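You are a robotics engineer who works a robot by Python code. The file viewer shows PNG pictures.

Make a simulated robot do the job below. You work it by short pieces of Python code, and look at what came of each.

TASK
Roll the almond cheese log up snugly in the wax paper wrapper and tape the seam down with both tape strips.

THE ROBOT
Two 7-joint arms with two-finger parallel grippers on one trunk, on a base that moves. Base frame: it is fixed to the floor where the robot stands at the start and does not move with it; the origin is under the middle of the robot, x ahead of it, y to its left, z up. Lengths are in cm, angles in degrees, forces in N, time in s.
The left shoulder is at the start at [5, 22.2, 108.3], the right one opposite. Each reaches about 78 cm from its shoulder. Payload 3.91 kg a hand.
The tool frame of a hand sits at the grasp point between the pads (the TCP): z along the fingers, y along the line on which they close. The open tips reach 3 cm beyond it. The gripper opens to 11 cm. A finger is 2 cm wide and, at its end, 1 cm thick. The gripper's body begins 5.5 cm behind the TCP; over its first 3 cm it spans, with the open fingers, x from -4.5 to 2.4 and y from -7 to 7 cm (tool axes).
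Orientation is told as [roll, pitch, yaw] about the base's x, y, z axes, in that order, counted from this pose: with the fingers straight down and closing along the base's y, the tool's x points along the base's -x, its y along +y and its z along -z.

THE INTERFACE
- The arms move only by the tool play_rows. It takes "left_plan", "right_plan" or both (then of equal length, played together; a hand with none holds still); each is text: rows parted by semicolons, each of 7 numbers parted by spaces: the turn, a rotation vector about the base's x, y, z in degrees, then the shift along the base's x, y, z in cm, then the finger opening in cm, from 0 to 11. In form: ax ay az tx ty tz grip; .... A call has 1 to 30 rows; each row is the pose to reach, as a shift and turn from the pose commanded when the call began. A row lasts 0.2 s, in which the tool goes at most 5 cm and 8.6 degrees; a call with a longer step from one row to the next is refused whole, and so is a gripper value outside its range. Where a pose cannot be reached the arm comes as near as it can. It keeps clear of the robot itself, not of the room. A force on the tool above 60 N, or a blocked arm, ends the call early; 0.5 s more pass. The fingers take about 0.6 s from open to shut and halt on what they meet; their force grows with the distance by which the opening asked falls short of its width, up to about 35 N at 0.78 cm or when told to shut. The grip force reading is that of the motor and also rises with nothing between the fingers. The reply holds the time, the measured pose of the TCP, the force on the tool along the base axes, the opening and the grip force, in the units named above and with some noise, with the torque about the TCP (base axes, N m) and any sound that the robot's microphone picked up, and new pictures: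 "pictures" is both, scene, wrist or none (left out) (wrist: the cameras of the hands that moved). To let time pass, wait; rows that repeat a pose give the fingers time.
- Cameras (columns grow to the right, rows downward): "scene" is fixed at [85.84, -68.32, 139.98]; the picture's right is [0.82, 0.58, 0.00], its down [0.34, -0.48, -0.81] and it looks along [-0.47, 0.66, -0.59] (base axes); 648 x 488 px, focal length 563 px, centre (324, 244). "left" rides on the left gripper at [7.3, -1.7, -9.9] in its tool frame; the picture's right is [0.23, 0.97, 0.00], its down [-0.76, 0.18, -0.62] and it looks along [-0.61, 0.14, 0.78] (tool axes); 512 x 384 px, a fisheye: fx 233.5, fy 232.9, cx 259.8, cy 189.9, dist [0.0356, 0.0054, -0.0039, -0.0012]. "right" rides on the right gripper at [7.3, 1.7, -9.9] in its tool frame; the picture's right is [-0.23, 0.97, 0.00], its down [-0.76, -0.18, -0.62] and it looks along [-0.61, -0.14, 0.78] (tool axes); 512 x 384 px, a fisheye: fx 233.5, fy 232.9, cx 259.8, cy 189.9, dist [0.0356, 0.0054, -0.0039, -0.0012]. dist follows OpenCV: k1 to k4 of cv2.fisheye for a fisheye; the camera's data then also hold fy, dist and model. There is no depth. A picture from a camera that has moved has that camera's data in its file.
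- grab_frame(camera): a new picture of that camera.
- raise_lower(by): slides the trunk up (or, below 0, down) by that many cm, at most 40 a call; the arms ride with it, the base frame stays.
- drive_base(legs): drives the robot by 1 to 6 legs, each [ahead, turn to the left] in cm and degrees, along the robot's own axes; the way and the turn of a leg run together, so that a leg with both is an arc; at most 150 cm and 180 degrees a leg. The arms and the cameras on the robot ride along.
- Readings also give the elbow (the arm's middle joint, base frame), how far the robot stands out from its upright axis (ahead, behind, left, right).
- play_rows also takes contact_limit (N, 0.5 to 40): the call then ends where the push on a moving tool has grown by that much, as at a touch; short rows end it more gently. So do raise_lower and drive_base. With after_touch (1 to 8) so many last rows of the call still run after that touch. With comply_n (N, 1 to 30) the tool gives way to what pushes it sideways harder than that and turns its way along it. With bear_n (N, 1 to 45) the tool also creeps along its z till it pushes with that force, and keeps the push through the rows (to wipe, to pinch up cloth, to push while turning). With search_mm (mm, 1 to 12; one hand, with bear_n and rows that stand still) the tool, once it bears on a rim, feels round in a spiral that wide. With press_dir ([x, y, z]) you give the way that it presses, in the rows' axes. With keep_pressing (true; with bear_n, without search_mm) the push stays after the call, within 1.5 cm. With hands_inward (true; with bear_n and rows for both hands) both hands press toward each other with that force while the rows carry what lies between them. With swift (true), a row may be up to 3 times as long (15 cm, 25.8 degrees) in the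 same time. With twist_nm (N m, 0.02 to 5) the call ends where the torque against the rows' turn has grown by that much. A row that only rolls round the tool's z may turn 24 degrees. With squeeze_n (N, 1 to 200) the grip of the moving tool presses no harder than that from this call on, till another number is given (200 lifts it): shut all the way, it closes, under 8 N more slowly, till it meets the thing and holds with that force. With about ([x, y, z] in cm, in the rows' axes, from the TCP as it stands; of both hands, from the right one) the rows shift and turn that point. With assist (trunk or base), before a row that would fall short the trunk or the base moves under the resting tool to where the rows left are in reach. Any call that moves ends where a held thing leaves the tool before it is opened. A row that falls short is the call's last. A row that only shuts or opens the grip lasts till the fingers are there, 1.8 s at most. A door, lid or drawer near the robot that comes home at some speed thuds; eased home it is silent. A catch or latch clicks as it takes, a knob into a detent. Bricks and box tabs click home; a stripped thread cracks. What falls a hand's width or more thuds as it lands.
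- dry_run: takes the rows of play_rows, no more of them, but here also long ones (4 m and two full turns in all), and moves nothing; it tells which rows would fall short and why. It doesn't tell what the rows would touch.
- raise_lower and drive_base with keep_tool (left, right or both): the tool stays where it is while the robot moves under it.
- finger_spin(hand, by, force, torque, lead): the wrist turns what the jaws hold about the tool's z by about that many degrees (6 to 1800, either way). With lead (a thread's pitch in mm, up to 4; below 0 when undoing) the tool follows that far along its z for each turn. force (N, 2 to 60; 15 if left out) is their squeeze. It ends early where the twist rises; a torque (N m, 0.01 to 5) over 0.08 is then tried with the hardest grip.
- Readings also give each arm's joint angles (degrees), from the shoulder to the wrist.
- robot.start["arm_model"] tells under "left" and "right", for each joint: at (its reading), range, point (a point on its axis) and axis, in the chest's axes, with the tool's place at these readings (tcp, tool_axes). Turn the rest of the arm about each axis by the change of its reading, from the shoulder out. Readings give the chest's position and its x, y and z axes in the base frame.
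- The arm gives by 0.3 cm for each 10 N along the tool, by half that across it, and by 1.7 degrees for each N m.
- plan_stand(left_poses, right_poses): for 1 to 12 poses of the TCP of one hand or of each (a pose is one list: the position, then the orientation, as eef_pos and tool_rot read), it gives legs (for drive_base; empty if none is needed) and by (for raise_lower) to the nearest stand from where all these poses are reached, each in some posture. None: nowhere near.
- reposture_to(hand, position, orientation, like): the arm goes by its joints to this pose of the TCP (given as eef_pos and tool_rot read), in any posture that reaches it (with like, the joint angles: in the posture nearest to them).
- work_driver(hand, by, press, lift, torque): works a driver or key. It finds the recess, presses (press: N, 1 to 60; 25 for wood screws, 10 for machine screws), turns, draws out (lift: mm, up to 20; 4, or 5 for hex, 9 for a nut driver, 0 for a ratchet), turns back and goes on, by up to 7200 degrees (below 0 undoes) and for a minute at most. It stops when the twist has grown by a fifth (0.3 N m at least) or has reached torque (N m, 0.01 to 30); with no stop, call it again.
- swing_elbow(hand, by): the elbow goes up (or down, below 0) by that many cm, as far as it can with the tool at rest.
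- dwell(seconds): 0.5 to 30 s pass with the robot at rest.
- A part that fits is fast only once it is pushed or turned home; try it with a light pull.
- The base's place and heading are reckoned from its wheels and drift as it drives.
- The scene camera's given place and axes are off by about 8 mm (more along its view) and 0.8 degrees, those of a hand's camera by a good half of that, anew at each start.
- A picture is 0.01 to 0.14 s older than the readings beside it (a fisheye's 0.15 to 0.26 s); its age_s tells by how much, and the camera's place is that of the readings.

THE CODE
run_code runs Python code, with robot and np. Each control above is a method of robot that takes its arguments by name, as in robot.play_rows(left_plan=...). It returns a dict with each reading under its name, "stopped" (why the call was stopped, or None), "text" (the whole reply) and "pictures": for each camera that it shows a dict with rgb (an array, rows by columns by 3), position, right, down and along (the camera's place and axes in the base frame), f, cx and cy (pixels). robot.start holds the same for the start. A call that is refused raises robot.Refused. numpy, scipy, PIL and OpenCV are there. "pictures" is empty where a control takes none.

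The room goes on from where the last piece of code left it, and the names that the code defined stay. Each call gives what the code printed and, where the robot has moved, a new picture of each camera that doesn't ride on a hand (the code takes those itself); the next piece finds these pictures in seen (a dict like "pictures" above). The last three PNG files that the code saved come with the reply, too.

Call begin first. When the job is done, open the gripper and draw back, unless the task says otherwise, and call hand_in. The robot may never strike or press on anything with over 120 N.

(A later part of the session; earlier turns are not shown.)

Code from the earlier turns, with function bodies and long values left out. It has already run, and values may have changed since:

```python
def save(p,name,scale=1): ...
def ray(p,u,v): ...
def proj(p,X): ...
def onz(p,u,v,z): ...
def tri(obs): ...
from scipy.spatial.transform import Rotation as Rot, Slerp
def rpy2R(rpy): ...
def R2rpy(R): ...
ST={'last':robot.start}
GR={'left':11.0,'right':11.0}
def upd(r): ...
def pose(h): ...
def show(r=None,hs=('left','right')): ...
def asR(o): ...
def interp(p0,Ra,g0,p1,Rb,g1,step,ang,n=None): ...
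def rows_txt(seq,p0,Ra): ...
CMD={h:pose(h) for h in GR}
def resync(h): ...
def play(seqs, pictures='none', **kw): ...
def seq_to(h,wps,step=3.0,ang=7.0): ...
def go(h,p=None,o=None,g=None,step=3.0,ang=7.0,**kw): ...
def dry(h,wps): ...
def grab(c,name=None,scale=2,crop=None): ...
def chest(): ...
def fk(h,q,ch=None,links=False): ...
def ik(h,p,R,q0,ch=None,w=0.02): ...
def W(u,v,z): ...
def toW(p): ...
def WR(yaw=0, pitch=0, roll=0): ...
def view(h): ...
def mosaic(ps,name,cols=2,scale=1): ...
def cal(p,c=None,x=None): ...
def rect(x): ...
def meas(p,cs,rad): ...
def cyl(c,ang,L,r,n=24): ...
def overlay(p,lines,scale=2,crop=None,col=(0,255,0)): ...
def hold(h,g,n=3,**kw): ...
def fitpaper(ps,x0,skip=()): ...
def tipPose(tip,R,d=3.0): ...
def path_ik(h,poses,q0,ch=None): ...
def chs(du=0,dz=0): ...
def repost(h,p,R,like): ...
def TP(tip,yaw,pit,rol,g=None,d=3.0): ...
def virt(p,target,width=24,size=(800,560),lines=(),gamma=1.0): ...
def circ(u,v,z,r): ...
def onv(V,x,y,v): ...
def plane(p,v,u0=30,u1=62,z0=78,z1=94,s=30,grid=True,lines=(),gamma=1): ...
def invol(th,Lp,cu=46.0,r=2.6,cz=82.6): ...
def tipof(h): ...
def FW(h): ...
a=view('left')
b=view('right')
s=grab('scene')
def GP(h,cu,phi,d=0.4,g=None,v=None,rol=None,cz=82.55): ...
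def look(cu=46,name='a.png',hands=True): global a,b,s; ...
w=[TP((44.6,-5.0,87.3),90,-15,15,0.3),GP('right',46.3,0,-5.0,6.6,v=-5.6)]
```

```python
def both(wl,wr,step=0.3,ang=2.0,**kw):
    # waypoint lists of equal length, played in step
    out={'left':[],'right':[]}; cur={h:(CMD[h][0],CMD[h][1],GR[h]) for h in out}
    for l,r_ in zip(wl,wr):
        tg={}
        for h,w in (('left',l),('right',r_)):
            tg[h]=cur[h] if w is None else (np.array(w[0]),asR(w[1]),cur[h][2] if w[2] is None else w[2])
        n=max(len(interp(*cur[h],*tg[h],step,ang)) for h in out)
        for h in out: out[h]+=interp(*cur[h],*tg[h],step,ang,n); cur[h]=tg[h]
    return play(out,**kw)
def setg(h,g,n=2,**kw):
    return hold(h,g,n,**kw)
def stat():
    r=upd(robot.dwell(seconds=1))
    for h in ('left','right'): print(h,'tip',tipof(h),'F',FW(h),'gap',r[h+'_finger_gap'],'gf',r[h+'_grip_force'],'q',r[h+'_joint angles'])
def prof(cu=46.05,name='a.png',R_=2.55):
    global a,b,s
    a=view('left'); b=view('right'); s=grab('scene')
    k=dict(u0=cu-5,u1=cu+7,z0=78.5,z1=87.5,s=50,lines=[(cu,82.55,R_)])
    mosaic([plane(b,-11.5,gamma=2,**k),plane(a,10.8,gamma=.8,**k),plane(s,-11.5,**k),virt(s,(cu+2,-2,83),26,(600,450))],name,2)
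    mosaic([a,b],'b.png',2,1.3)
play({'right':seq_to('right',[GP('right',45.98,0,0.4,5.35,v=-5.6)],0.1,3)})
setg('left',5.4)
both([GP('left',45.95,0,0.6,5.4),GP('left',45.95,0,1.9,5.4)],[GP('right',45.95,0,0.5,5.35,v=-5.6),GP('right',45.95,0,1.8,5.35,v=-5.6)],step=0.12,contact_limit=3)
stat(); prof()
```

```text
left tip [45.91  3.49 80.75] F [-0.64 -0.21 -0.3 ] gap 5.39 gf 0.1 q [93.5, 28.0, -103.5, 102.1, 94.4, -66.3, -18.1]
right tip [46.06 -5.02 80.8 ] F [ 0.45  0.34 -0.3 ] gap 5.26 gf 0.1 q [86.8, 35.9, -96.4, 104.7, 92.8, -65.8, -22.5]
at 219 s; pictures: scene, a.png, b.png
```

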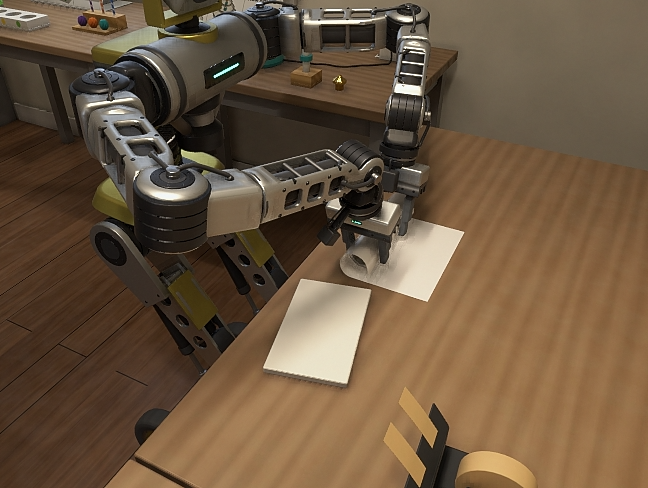

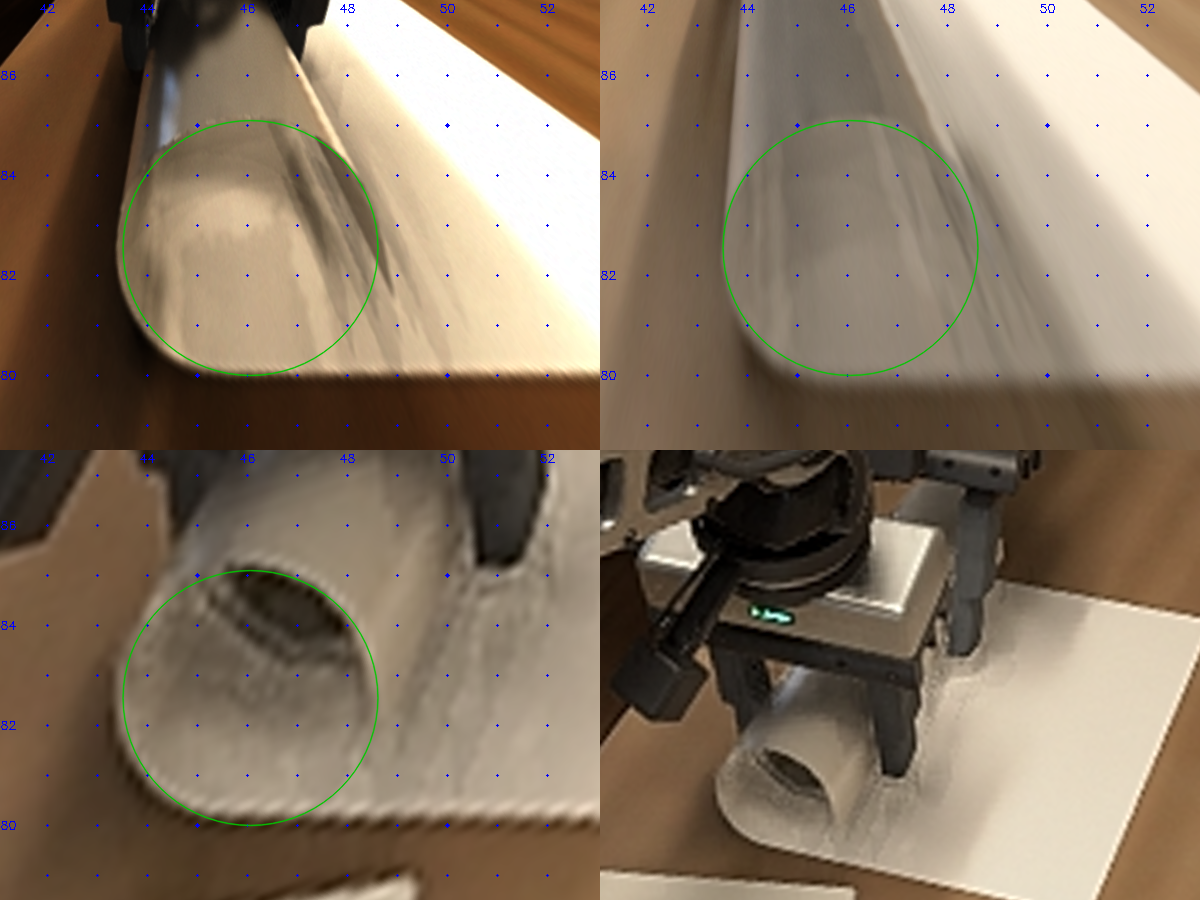

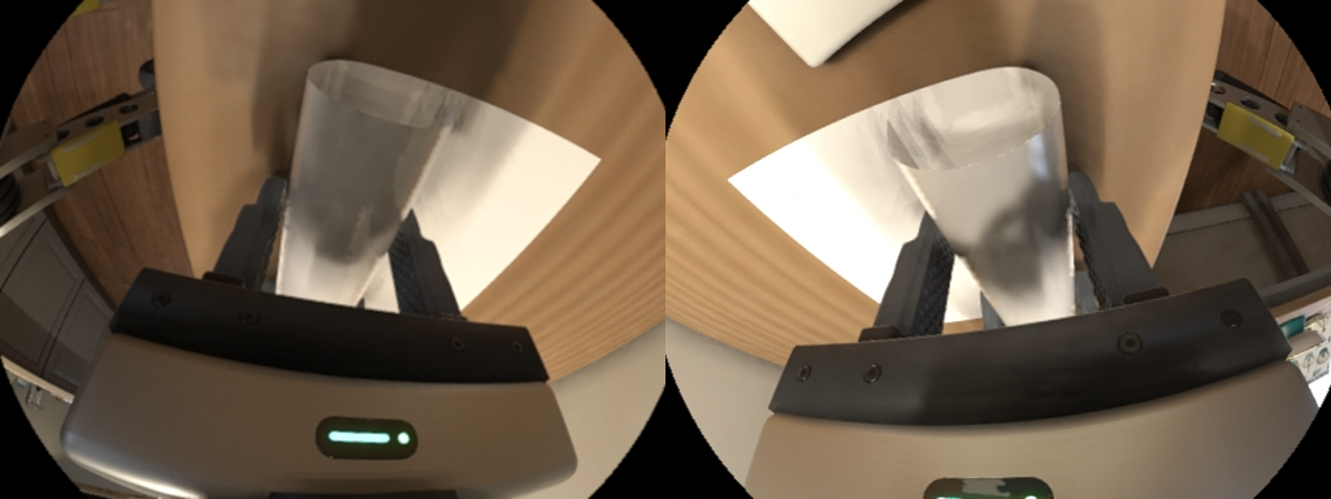

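```python
VL,VR=5.0,-5.6
def GL(cu,phi,d=0.4,g=None,**k): return GP('left',cu,phi,d,g,**{'v':VL,**k})
def GRr(cu,phi,d=0.4,g=None,**k): return GP('right',cu,phi,d,g,**{'v':VR,**k})
def clamp(h,n=5): hold(h,0,4,squeeze_n=n)
def mv(h,w,step=0.3,ang=2.0,cl=3): 
    return play({h:seq_to(h,w,step,ang)},**({'contact_limit':cl} if cl else {}))
clamp('right')
setg('left',5.8)
mv('left',[GL(46.0,0,-0.3,5.8),GL(46.0,0,-0.3,5.4),GL(46.0,0,0.45,5.4)],0.2)
clamp('left')
setg('right',5.8)
mv('right',[GRr(45.95,0,-0.3,5.8),GRr(45.95,0,-0.3,5.4),GRr(45.95,0,0.35,5.4)],0.2)
clamp('right')
stat(); prof()
```

```text
left tip [45.76  4.78 82.17] F [-0.2   0.03  0.  ] gap 5.14 gf 3.7 q [94.5, 30.7, -102.1, 103.3, 96.0, -68.1, -19.7]
right tip [46.08 -5.45 82.09] F [ 0.37 -0.26 -0.2 ] gap 5.15 gf 6.3 q [87.7, 36.8, -95.0, 105.4, 94.0, -67.5, -22.9]
at 235 s; pictures: scene, a.png, b.png
```

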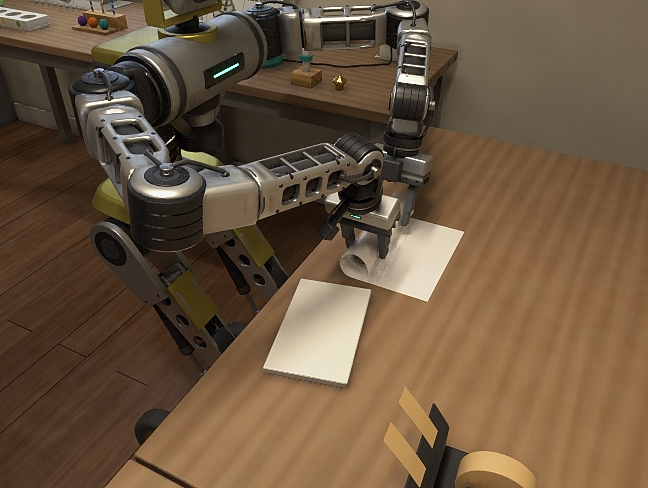

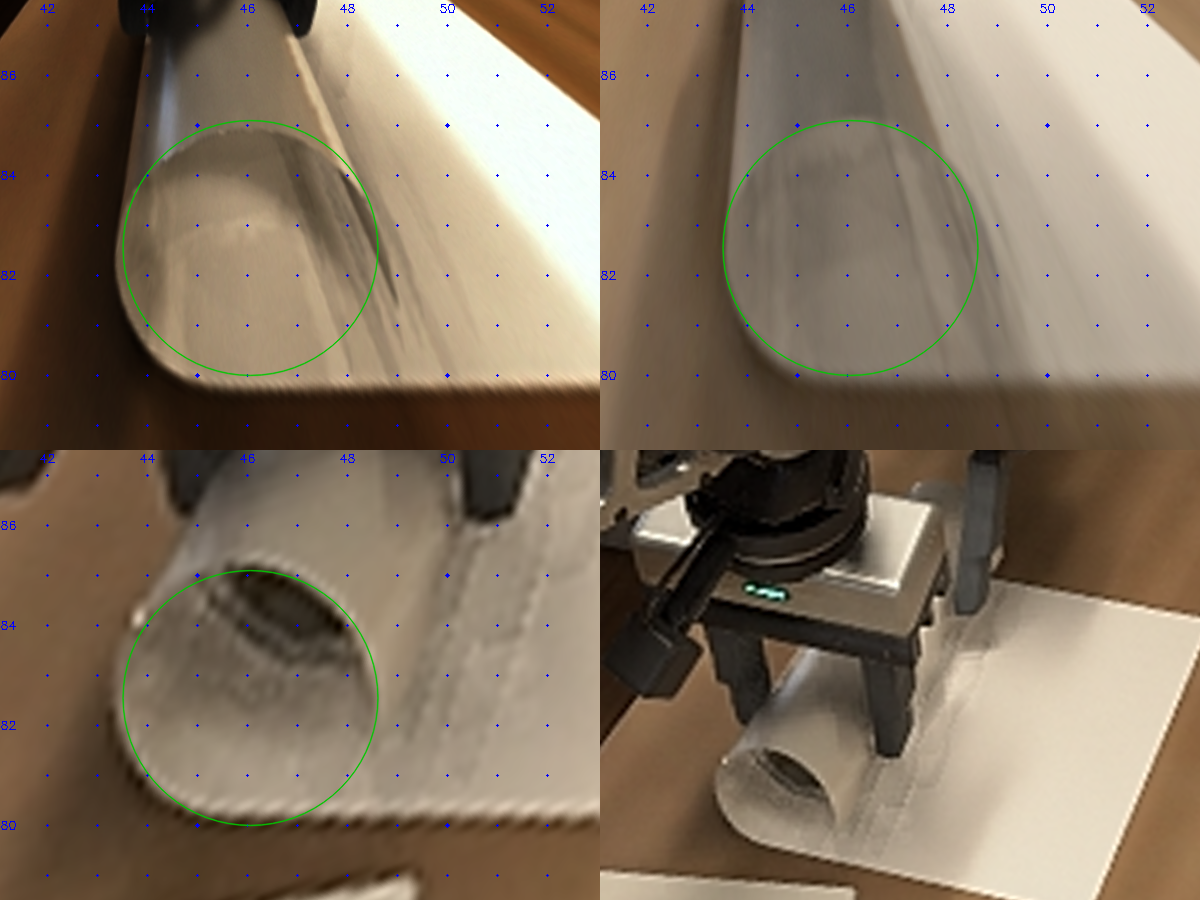

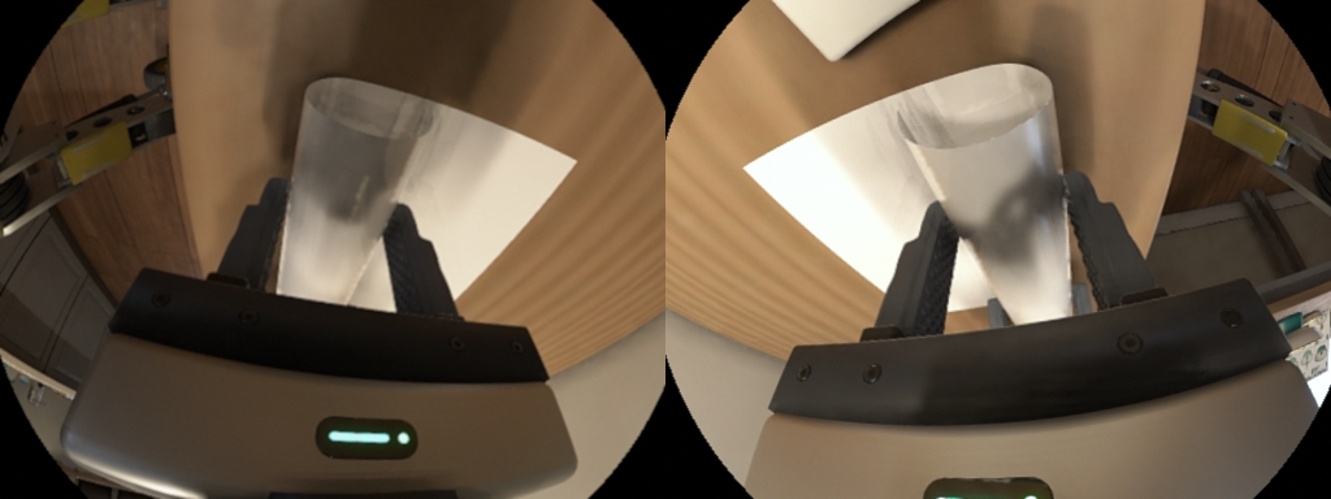

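```python
resync('left');resync('right')
phis=[4,8,12,16,20,24,28]
both([GL(45.85+.15*p/28,p,0.4) for p in phis],[GRr(46.05,p,0.45) for p in phis],step=0.2,ang=1.5,contact_limit=3.5)
stat(); prof()
```

```text
STOPPED: stopped in row 10 (left hand): the force on the tool changed by as much as was asked; the commanded pose now lies on the row's line, as far along as the tool got
left tip [45.95  4.97 82.25] F [-1.45 -3.02 -0.3 ] gap 5.13 gf 4.3 q [91.7, 27.5, -99.5, 92.2, 107.3, -75.9, -27.3]
right tip [45.82 -5.46 82.2 ] F [1.13 2.87 0.5 ] gap 5.15 gf 6.9 q [85.9, 33.1, -92.9, 95.3, 104.9, -74.7, -28.7]
at 240 s; pictures: scene, a.png, b.png
```

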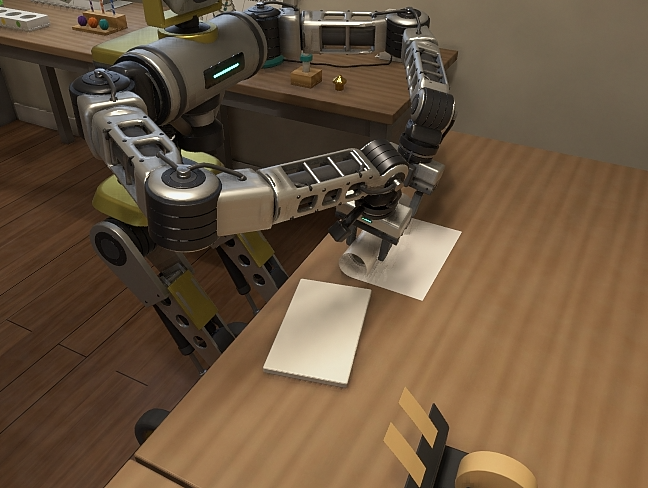

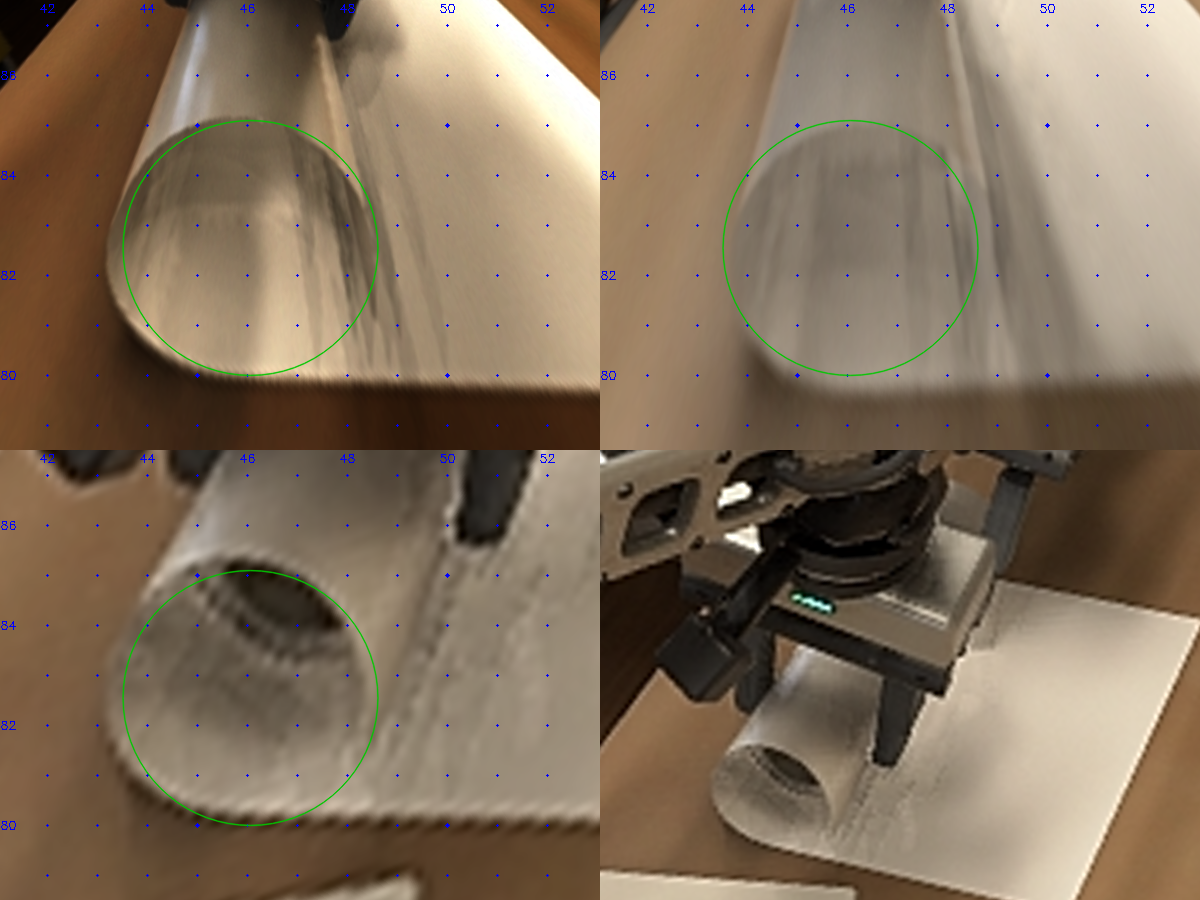

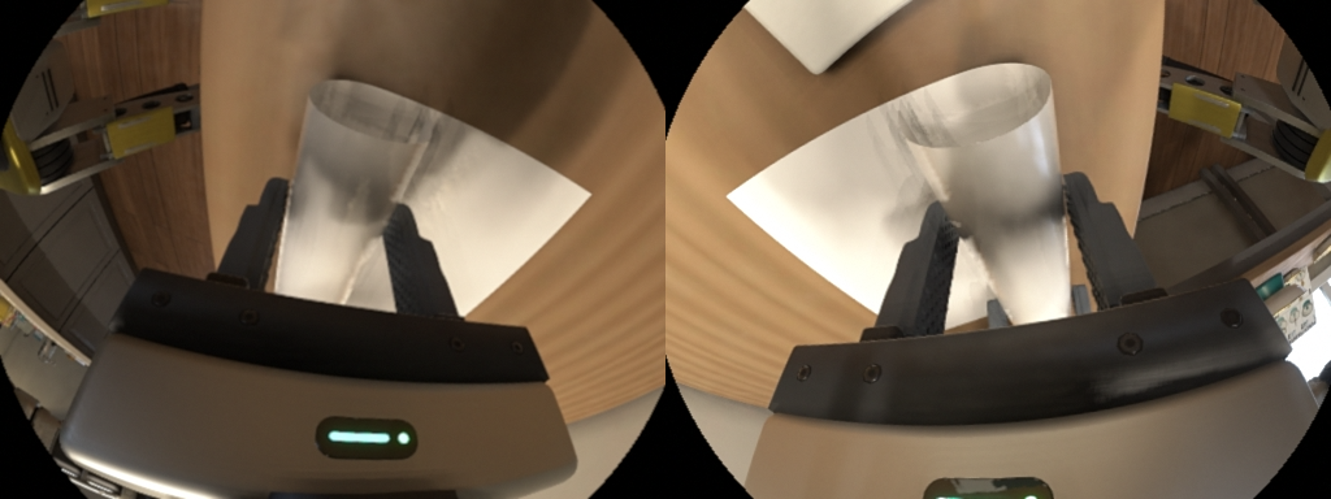

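```python
def phiof(h):
    z=toW(pose(h)[1][:,2]); return np.degrees(np.arctan2(-z[0],-z[2]))
def turn(hs,dphi,cu,du=0,cz=82.55,dz=0,dv=None,rate=1.5,cl=6):
    n=max(1,int(np.ceil(max(abs(dphi)/rate,abs(du)/0.25)))); out={}
    for h in hs:
        p,R=CMD[h]; c=W(cu,0,cz); out[h]=[]
        for i in range(1,n+1):
            f=i/n; Q=Rot.from_rotvec(W(0,1,0)*np.radians(dphi*f)).as_matrix()
            out[h].append((c+Q@(p-c)+W(du*f,(dv or {}).get(h,0)*f,dz*f),Q@R,GR[h]))
    return play(out,**({'contact_limit':cl} if cl else {}))
print(phiof('left'),phiof('right'))
turn(['left','right'],29-phiof('left'),46.0,dv={'left':-0.05,'right':0.03})
stat(); print(phiof('left'),phiof('right')); prof()
```

```text
11.863137411447179 11.643248912016197
left tip [45.76  4.99 82.32] F [-1.01 -0.66  2.8 ] gap 5.1 gf 3.1 q [86.9, 20.2, -97.0, 72.9, 119.5, -90.2, -36.4]
right tip [45.66 -5.39 82.34] F [ 0.48 -0.17  1.3 ] gap 5.06 gf 4.4 q [82.6, 26.1, -90.8, 77.5, 117.6, -87.8, -35.6]
29.19728187458388 28.712347955825535
at 245 s; pictures: scene, a.png, b.png
```

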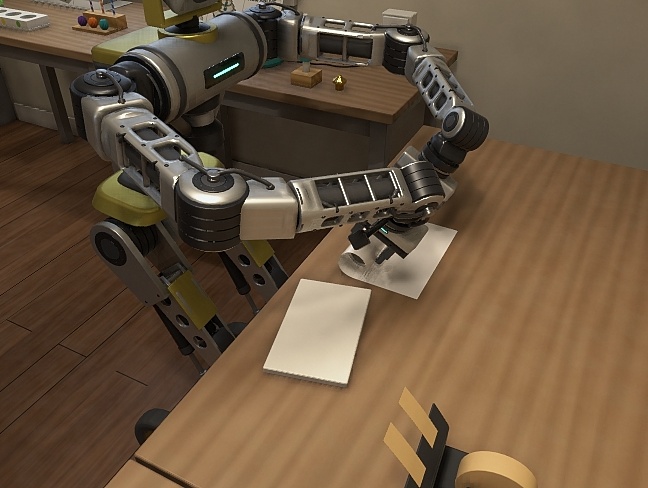

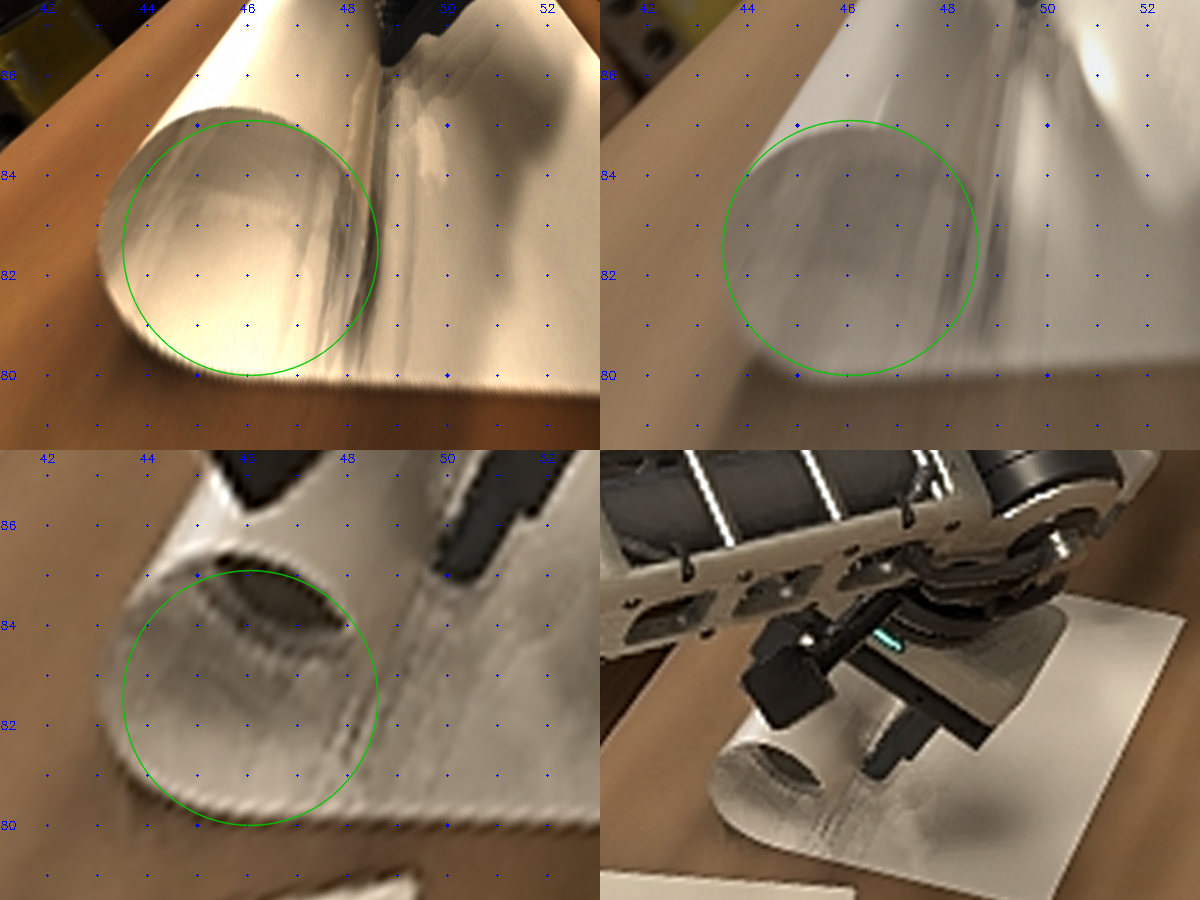

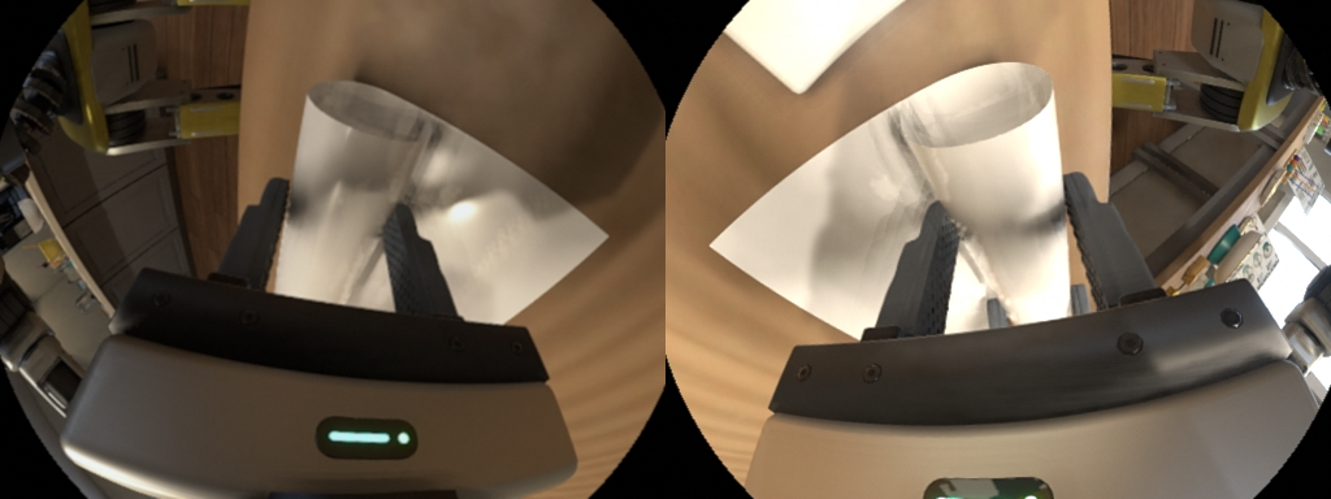

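```python
CU=45.95
turn(['left','right'],3.5,CU)
def ratchet(h,amt,loose=5.5):
    o='left' if h=='right' else 'right'
    setg(h,loose); turn([h],-amt,CU,cl=4,rate=2); clamp(h)
    setg(o,loose); turn([h],amt,CU,cl=6); clamp(o)
ratchet('right',15)
stat(); print(phiof('left'),phiof('right')); prof(CU)
mosaic([virt(b,(47.5,-8,81),10,gamma=1.6),virt(a,(47.5,7,81),10,gamma=.8)],'b.png',1)
```

```text
left tip [45.77  4.94 82.3 ] F [-1.94  0.59 -0.2 ] gap 5.1 gf 4.4 q [85.8, 18.6, -97.2, 68.5, 121.9, -92.6, -38.3]
right tip [45.69 -5.51 82.3 ] F [ 1.4  -1.52 -0.7 ] gap 5.16 gf 5.0 q [82.0, 24.4, -91.5, 73.1, 120.2, -90.2, -37.5]
32.73152139805193 32.03582747871423
at 257 s; pictures: scene, a.png, b.png
```

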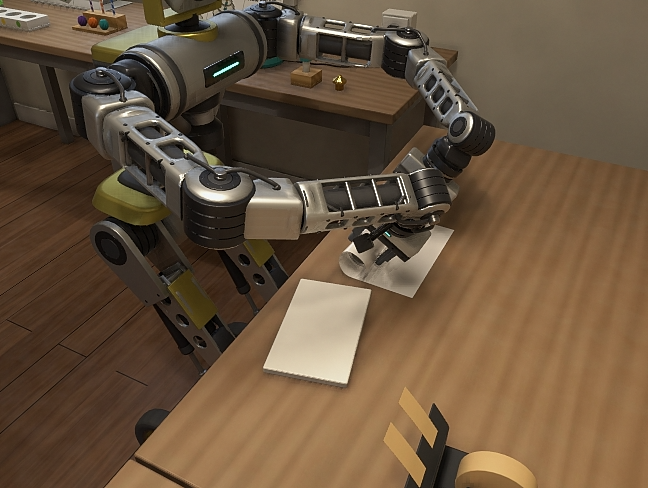

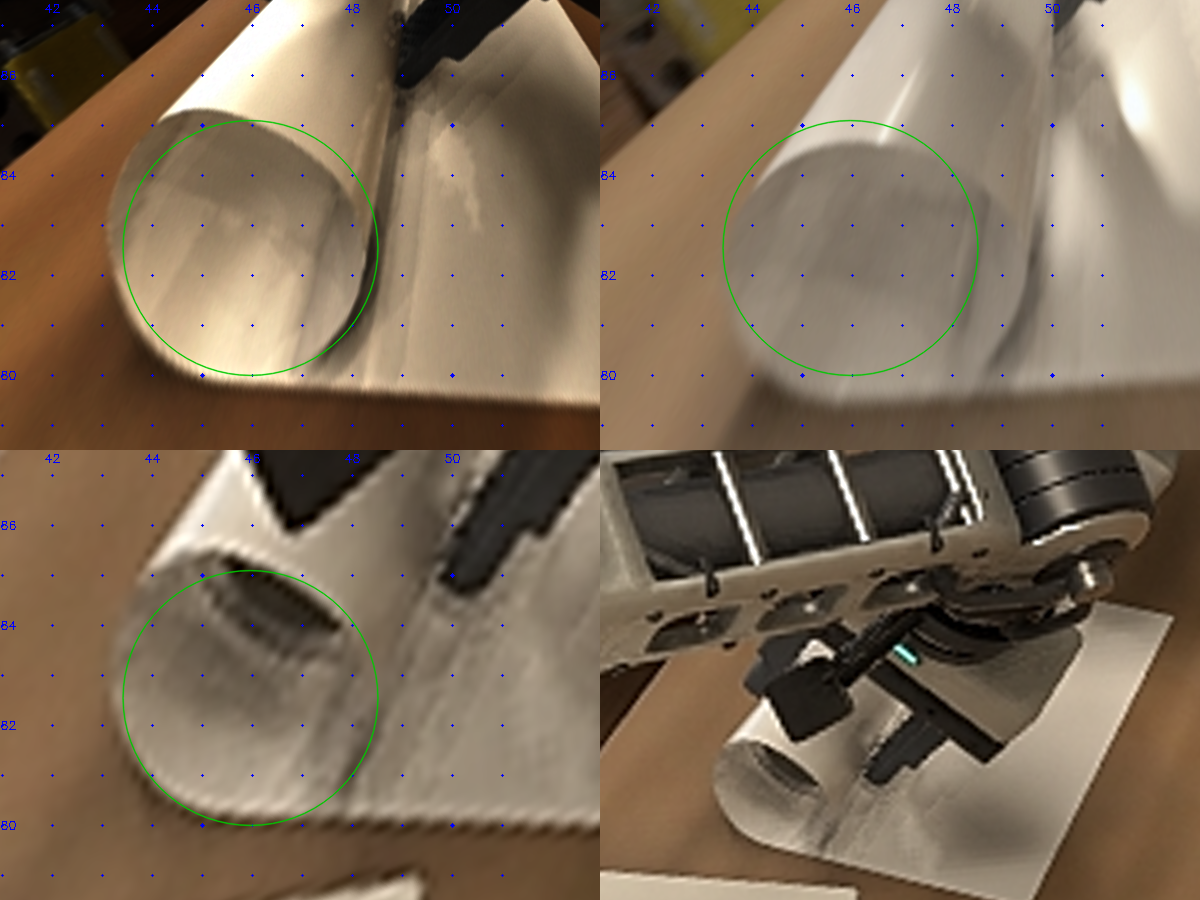

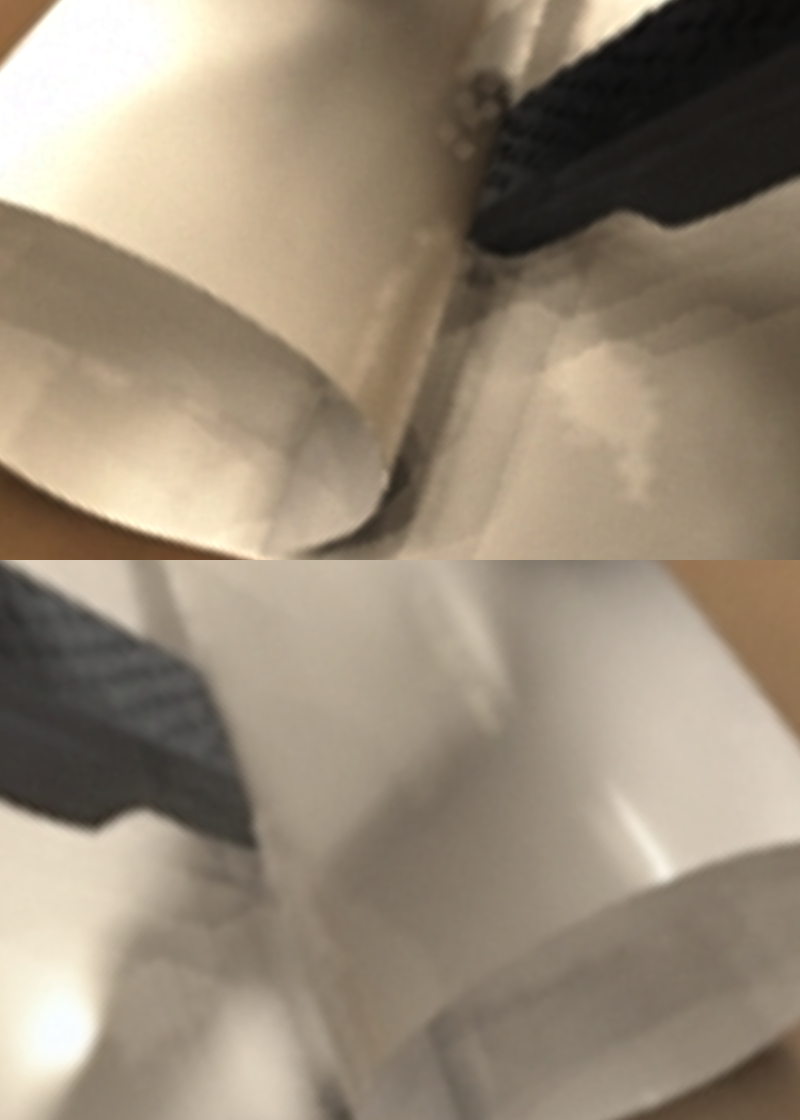

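```python
ratchet('left',15)
stat(); print(phiof('left'),phiof('right')); prof(CU)
```

```text
left tip [45.78  4.89 82.21] F [-1.4 -0.6  0.9] gap 5.14 gf 3.7 q [85.4, 18.6, -96.7, 68.6, 121.1, -92.7, -38.2]
right tip [45.65 -5.53 82.24] F [ 1.75 -0.46  0.  ] gap 5.07 gf 3.9 q [81.9, 24.5, -91.5, 73.3, 120.0, -89.9, -37.3]
32.2385992917801 32.00890703304407
at 267 s; pictures: scene, a.png, b.png
```

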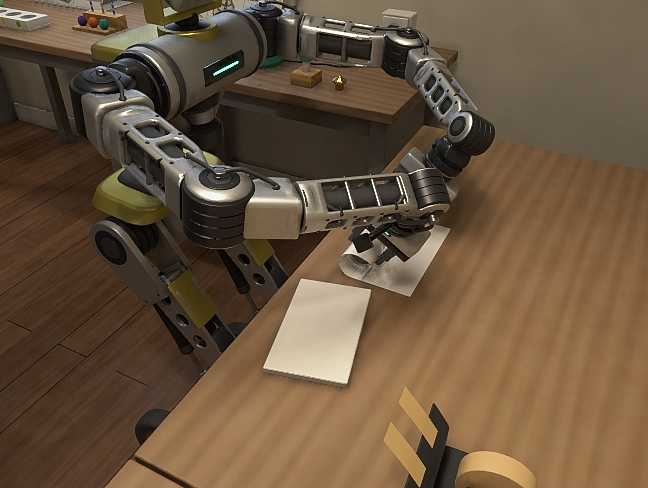

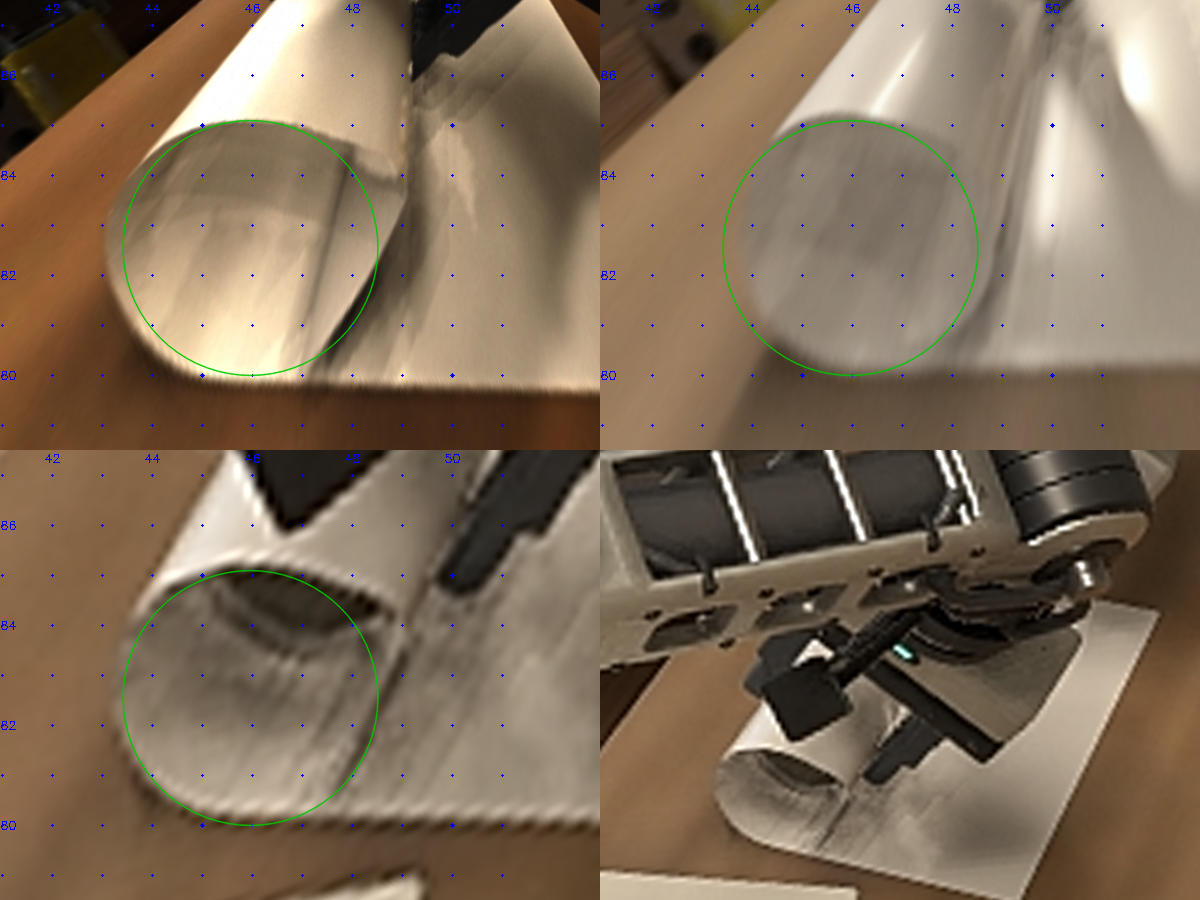

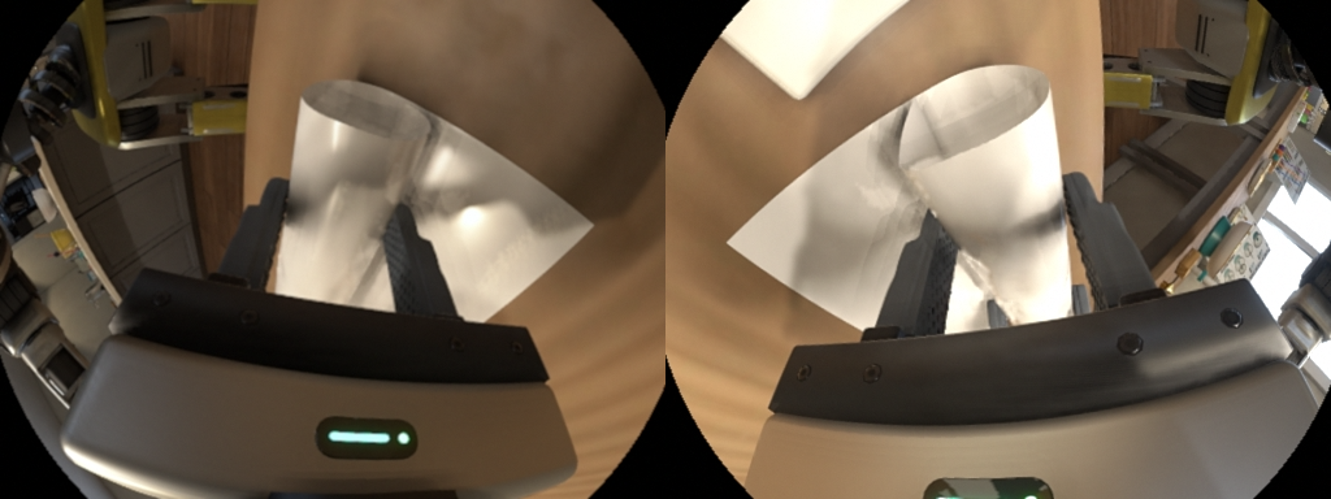

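```python
def release(h,g=6.3,up=0.3,fw=0.25):
    p,R=CMD[h]; g0=ST['last'][h+'_finger_gap']; n=4
    return play({h:[(p+W(fw,0,up)*i/n,R,g0+0.15+(g-g0-0.15)*i/n) for i in range(1,n+1)]})
release('right')
stat(); prof(CU)
```

```text
left tip [45.8  4.9 82.2] F [ 0.2  -0.03  0.1 ] gap 5.08 gf 3.7 q [85.5, 18.6, -96.7, 68.6, 121.0, -92.6, -38.0]
right tip [45.93 -5.38 82.56] F [-0.31 -0.06 -0.3 ] gap 6.32 gf 0.1 q [82.2, 24.2, -91.3, 72.7, 120.2, -90.4, -37.4]
at 270 s; pictures: scene, a.png, b.png
```

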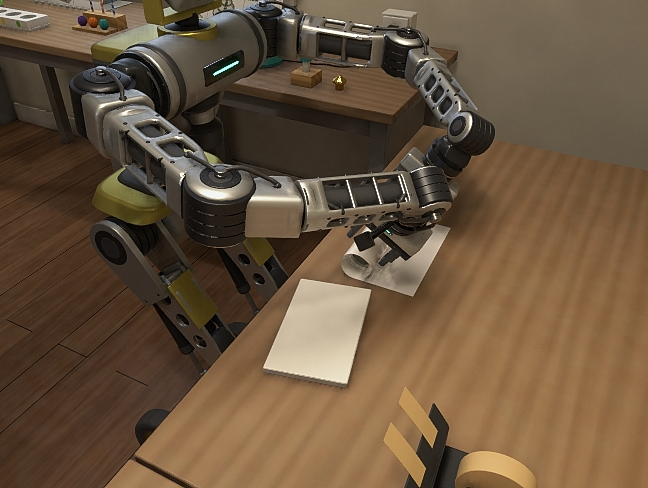

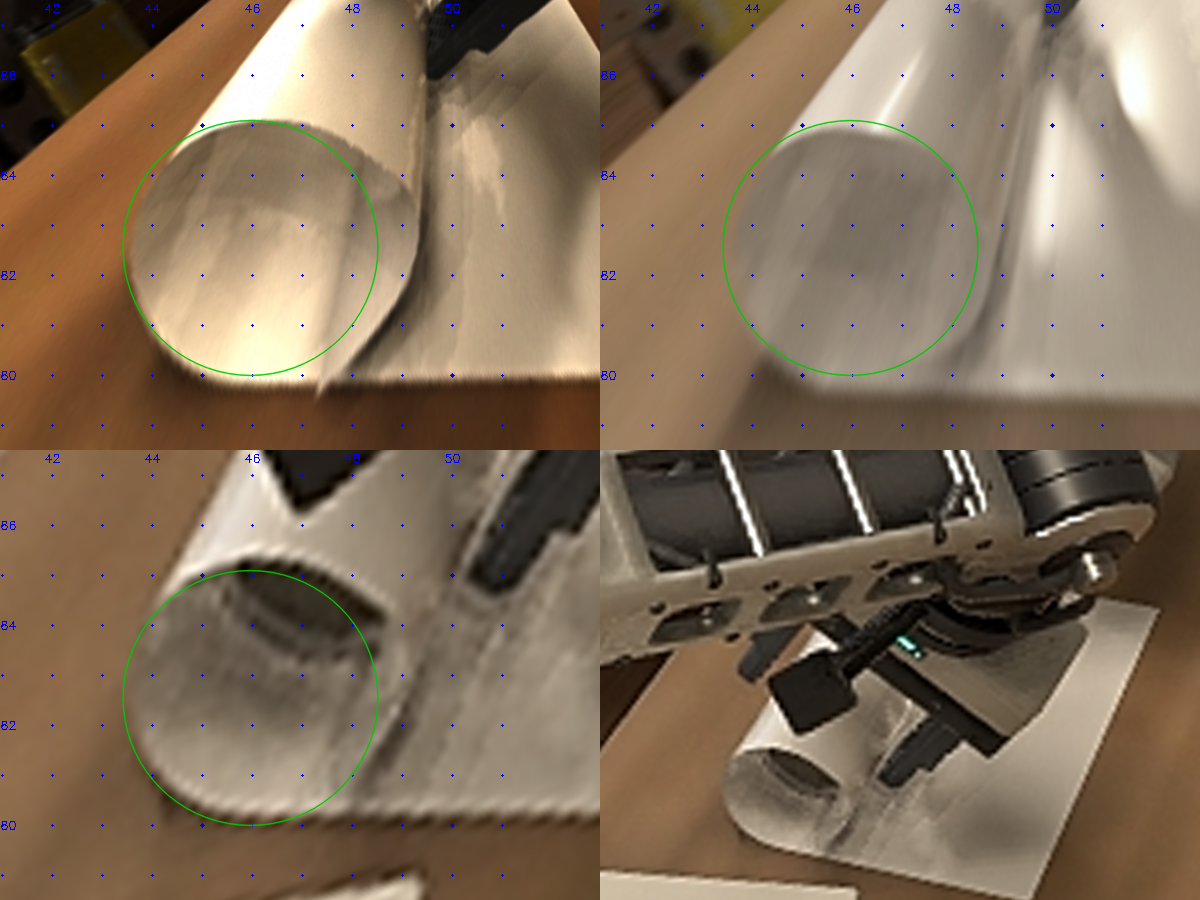

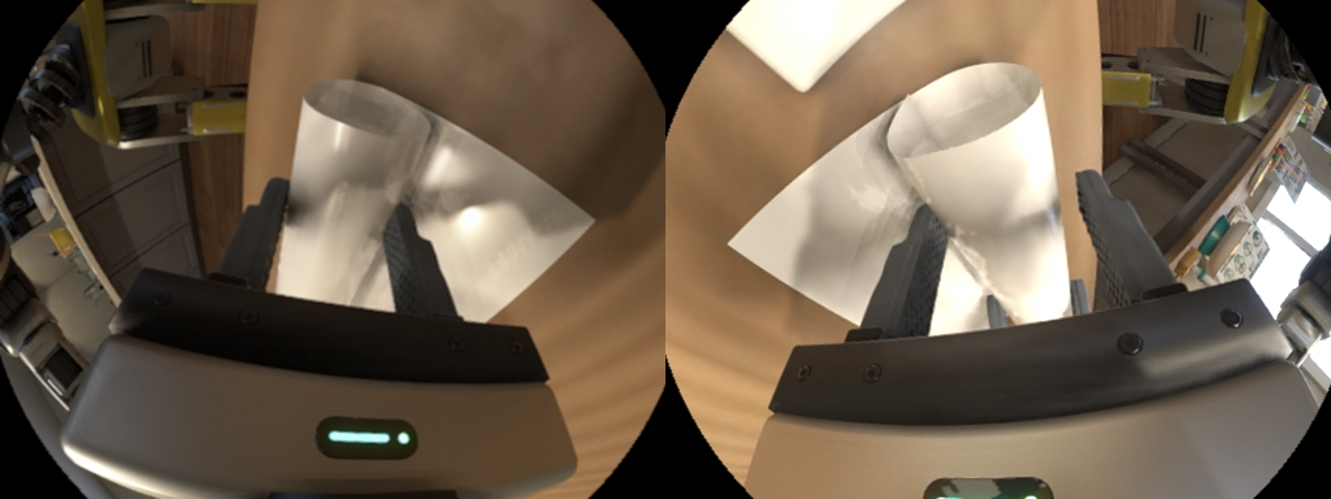

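```python
def GH(h,*a,**k): return (GL if h=='left' else GRr)(*a,**k)
def arc(h,cu,p0,p1,d,g,n=None):
    n=n or max(1,int(abs(p1-p0)/5)); return [GH(h,cu,p0+(p1-p0)*i/n,d,g) for i in range(1,n+1)]
CU=46.05
resync('right')
mv('right',[GRr(CU+.2,25,0.2,7.0,cz=82.9)]+arc('right',CU+.2,25,-15,0.3,7.0),0.4,3)
mv('right',[GRr(CU,-15,0.35,5.35)],0.2)
setg('right',5.3)
mv('right',arc('right',CU,-15,31,0.35,5.3),0.3,2,cl=4)
stat(); prof(CU)
```

```text
STOPPED: stopped in row 2 (right hand): the force on the tool changed by as much as was asked; the commanded pose now lies on the row's line, as far along as the tool got
STOPPED: stopped in row 1 (right hand): the force on the tool changed by as much as was asked; the commanded pose now lies on the row's line, as far along as the tool got
left tip [45.79  4.9  82.2 ] F [-0.59  0.09  0.1 ] gap 5.08 gf 3.5 q [85.0, 18.4, -96.9, 68.3, 120.7, -92.3, -38.4]
right tip [45.99 -5.44 82.33] F [0.91 0.68 0.4 ] gap 5.33 gf 0.0 q [80.5, 24.5, -89.8, 73.4, 117.7, -89.8, -37.3]
at 285 s; pictures: scene, a.png, b.png
```

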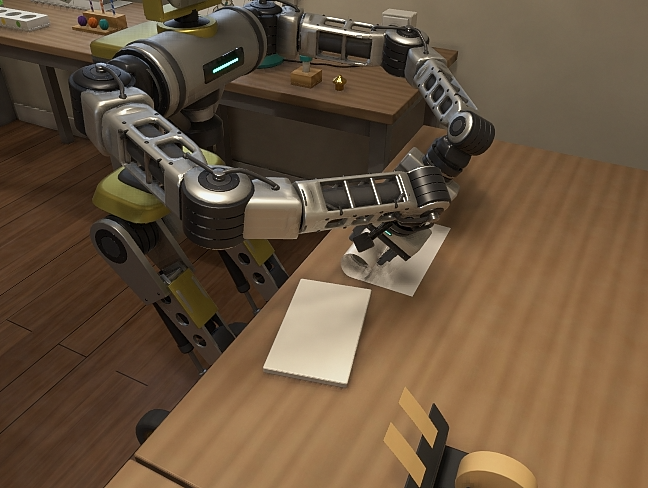

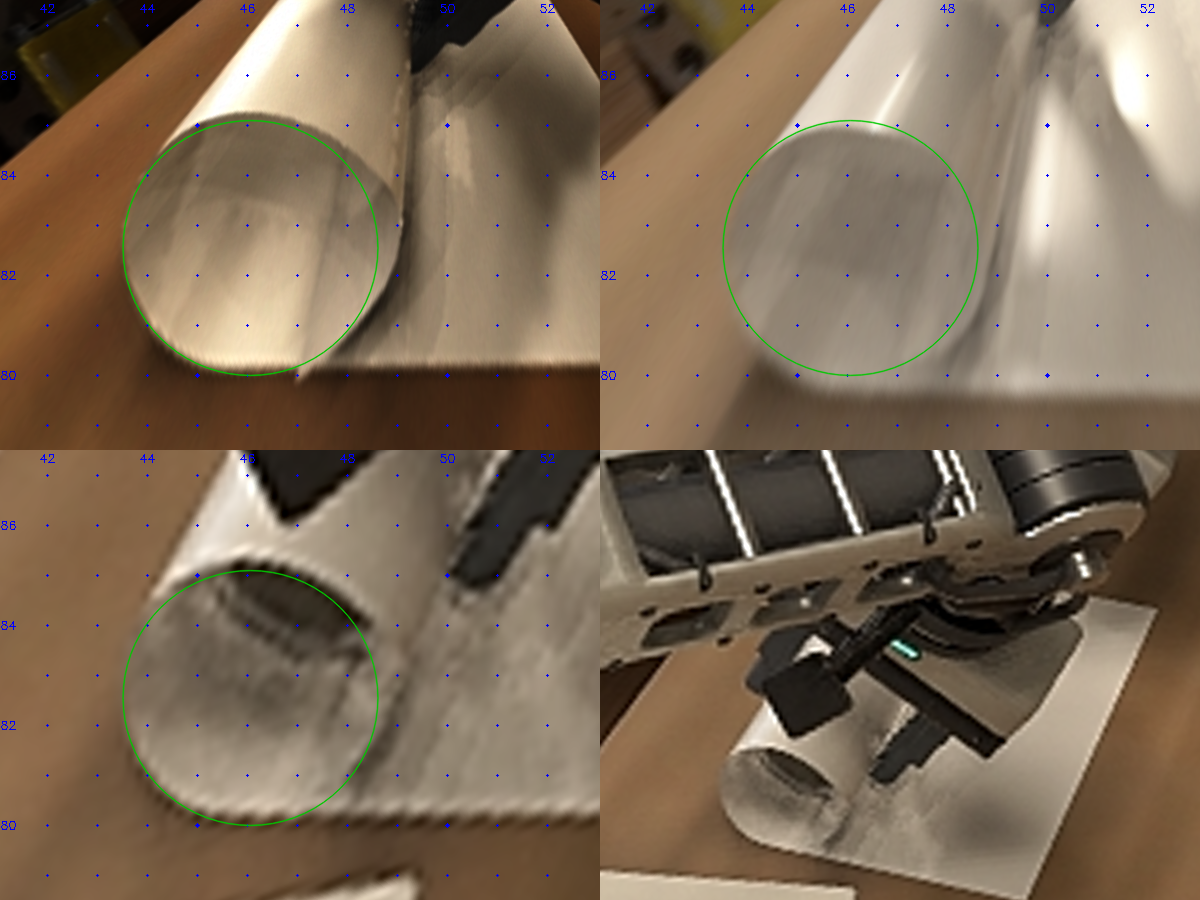

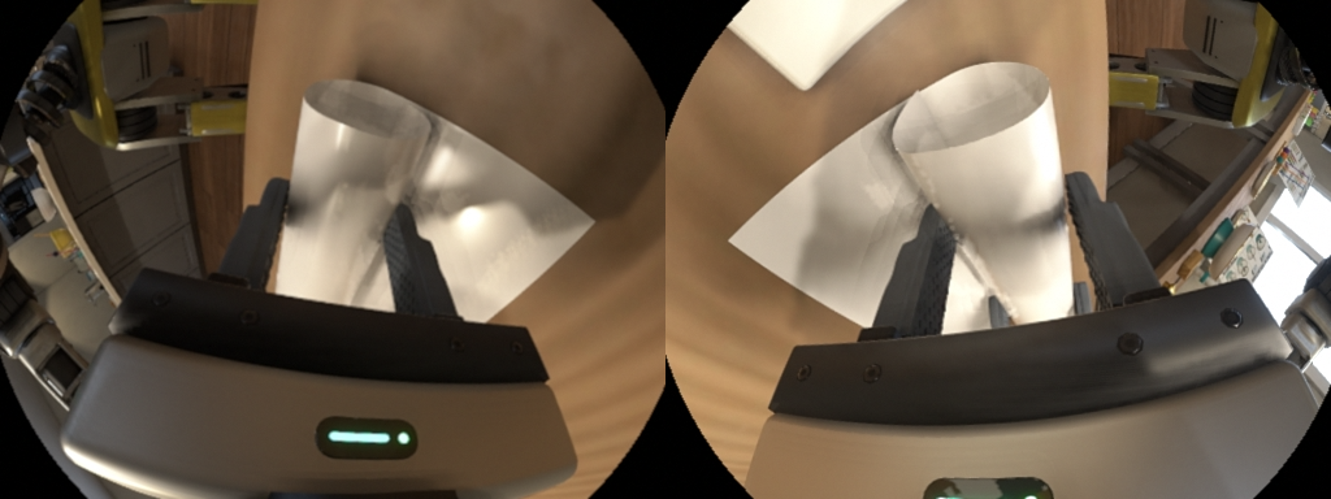

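```python
class Halt(Exception): pass
def mvs(h,w,step=0.3,ang=2.0,cl=3.5):
    r=mv(h,w,step,ang,cl)
    if r['stopped']: stat(); raise Halt(r['stopped'])
    return r
def centre(h,d=0.4):
    p,R=pose(h); return toW(p+R[:,2]*(3-d))
def regrip(h,phi,cu,wide=6.2,wipe=8,d=0.4,near=5.35):
    p0=phiof(h)
    release(h,wide,0.35,0.2); resync(h)
    n=max(1,int((p0-phi+wipe)/6))
    mvs(h,[GH(h,cu+.2,p0+(phi-wipe-p0)*i/n,d,wide,cz=82.85) for i in range(1,n+1)],0.4,3)
    mvs(h,[GH(h,cu,phi-wipe,d,wide)],0.2)
    setg(h,near)
    if wipe: mvs(h,arc(h,cu,phi-wipe,phi,d,near),0.3,2)
    clamp(h)
CU=46.1
regrip('right',10,CU)
regrip('left',10,CU)
stat(); print(centre('left'),centre('right')); prof(CU)
```

```text
left tip [45.94  4.87 82.25] F [-0.79  0.12  0.4 ] gap 5.06 gf 4.2 q [88.2, 27.9, -97.5, 93.0, 102.5, -75.5, -26.7]
right tip [46.   -5.36 82.04] F [0.05 1.   0.4 ] gap 5.05 gf 2.6 q [83.5, 33.2, -92.3, 95.6, 101.5, -73.5, -28.7]
[46.01  4.96 82.64] [46.07 -5.48 82.41]
at 305 s; pictures: scene, a.png, b.png
```

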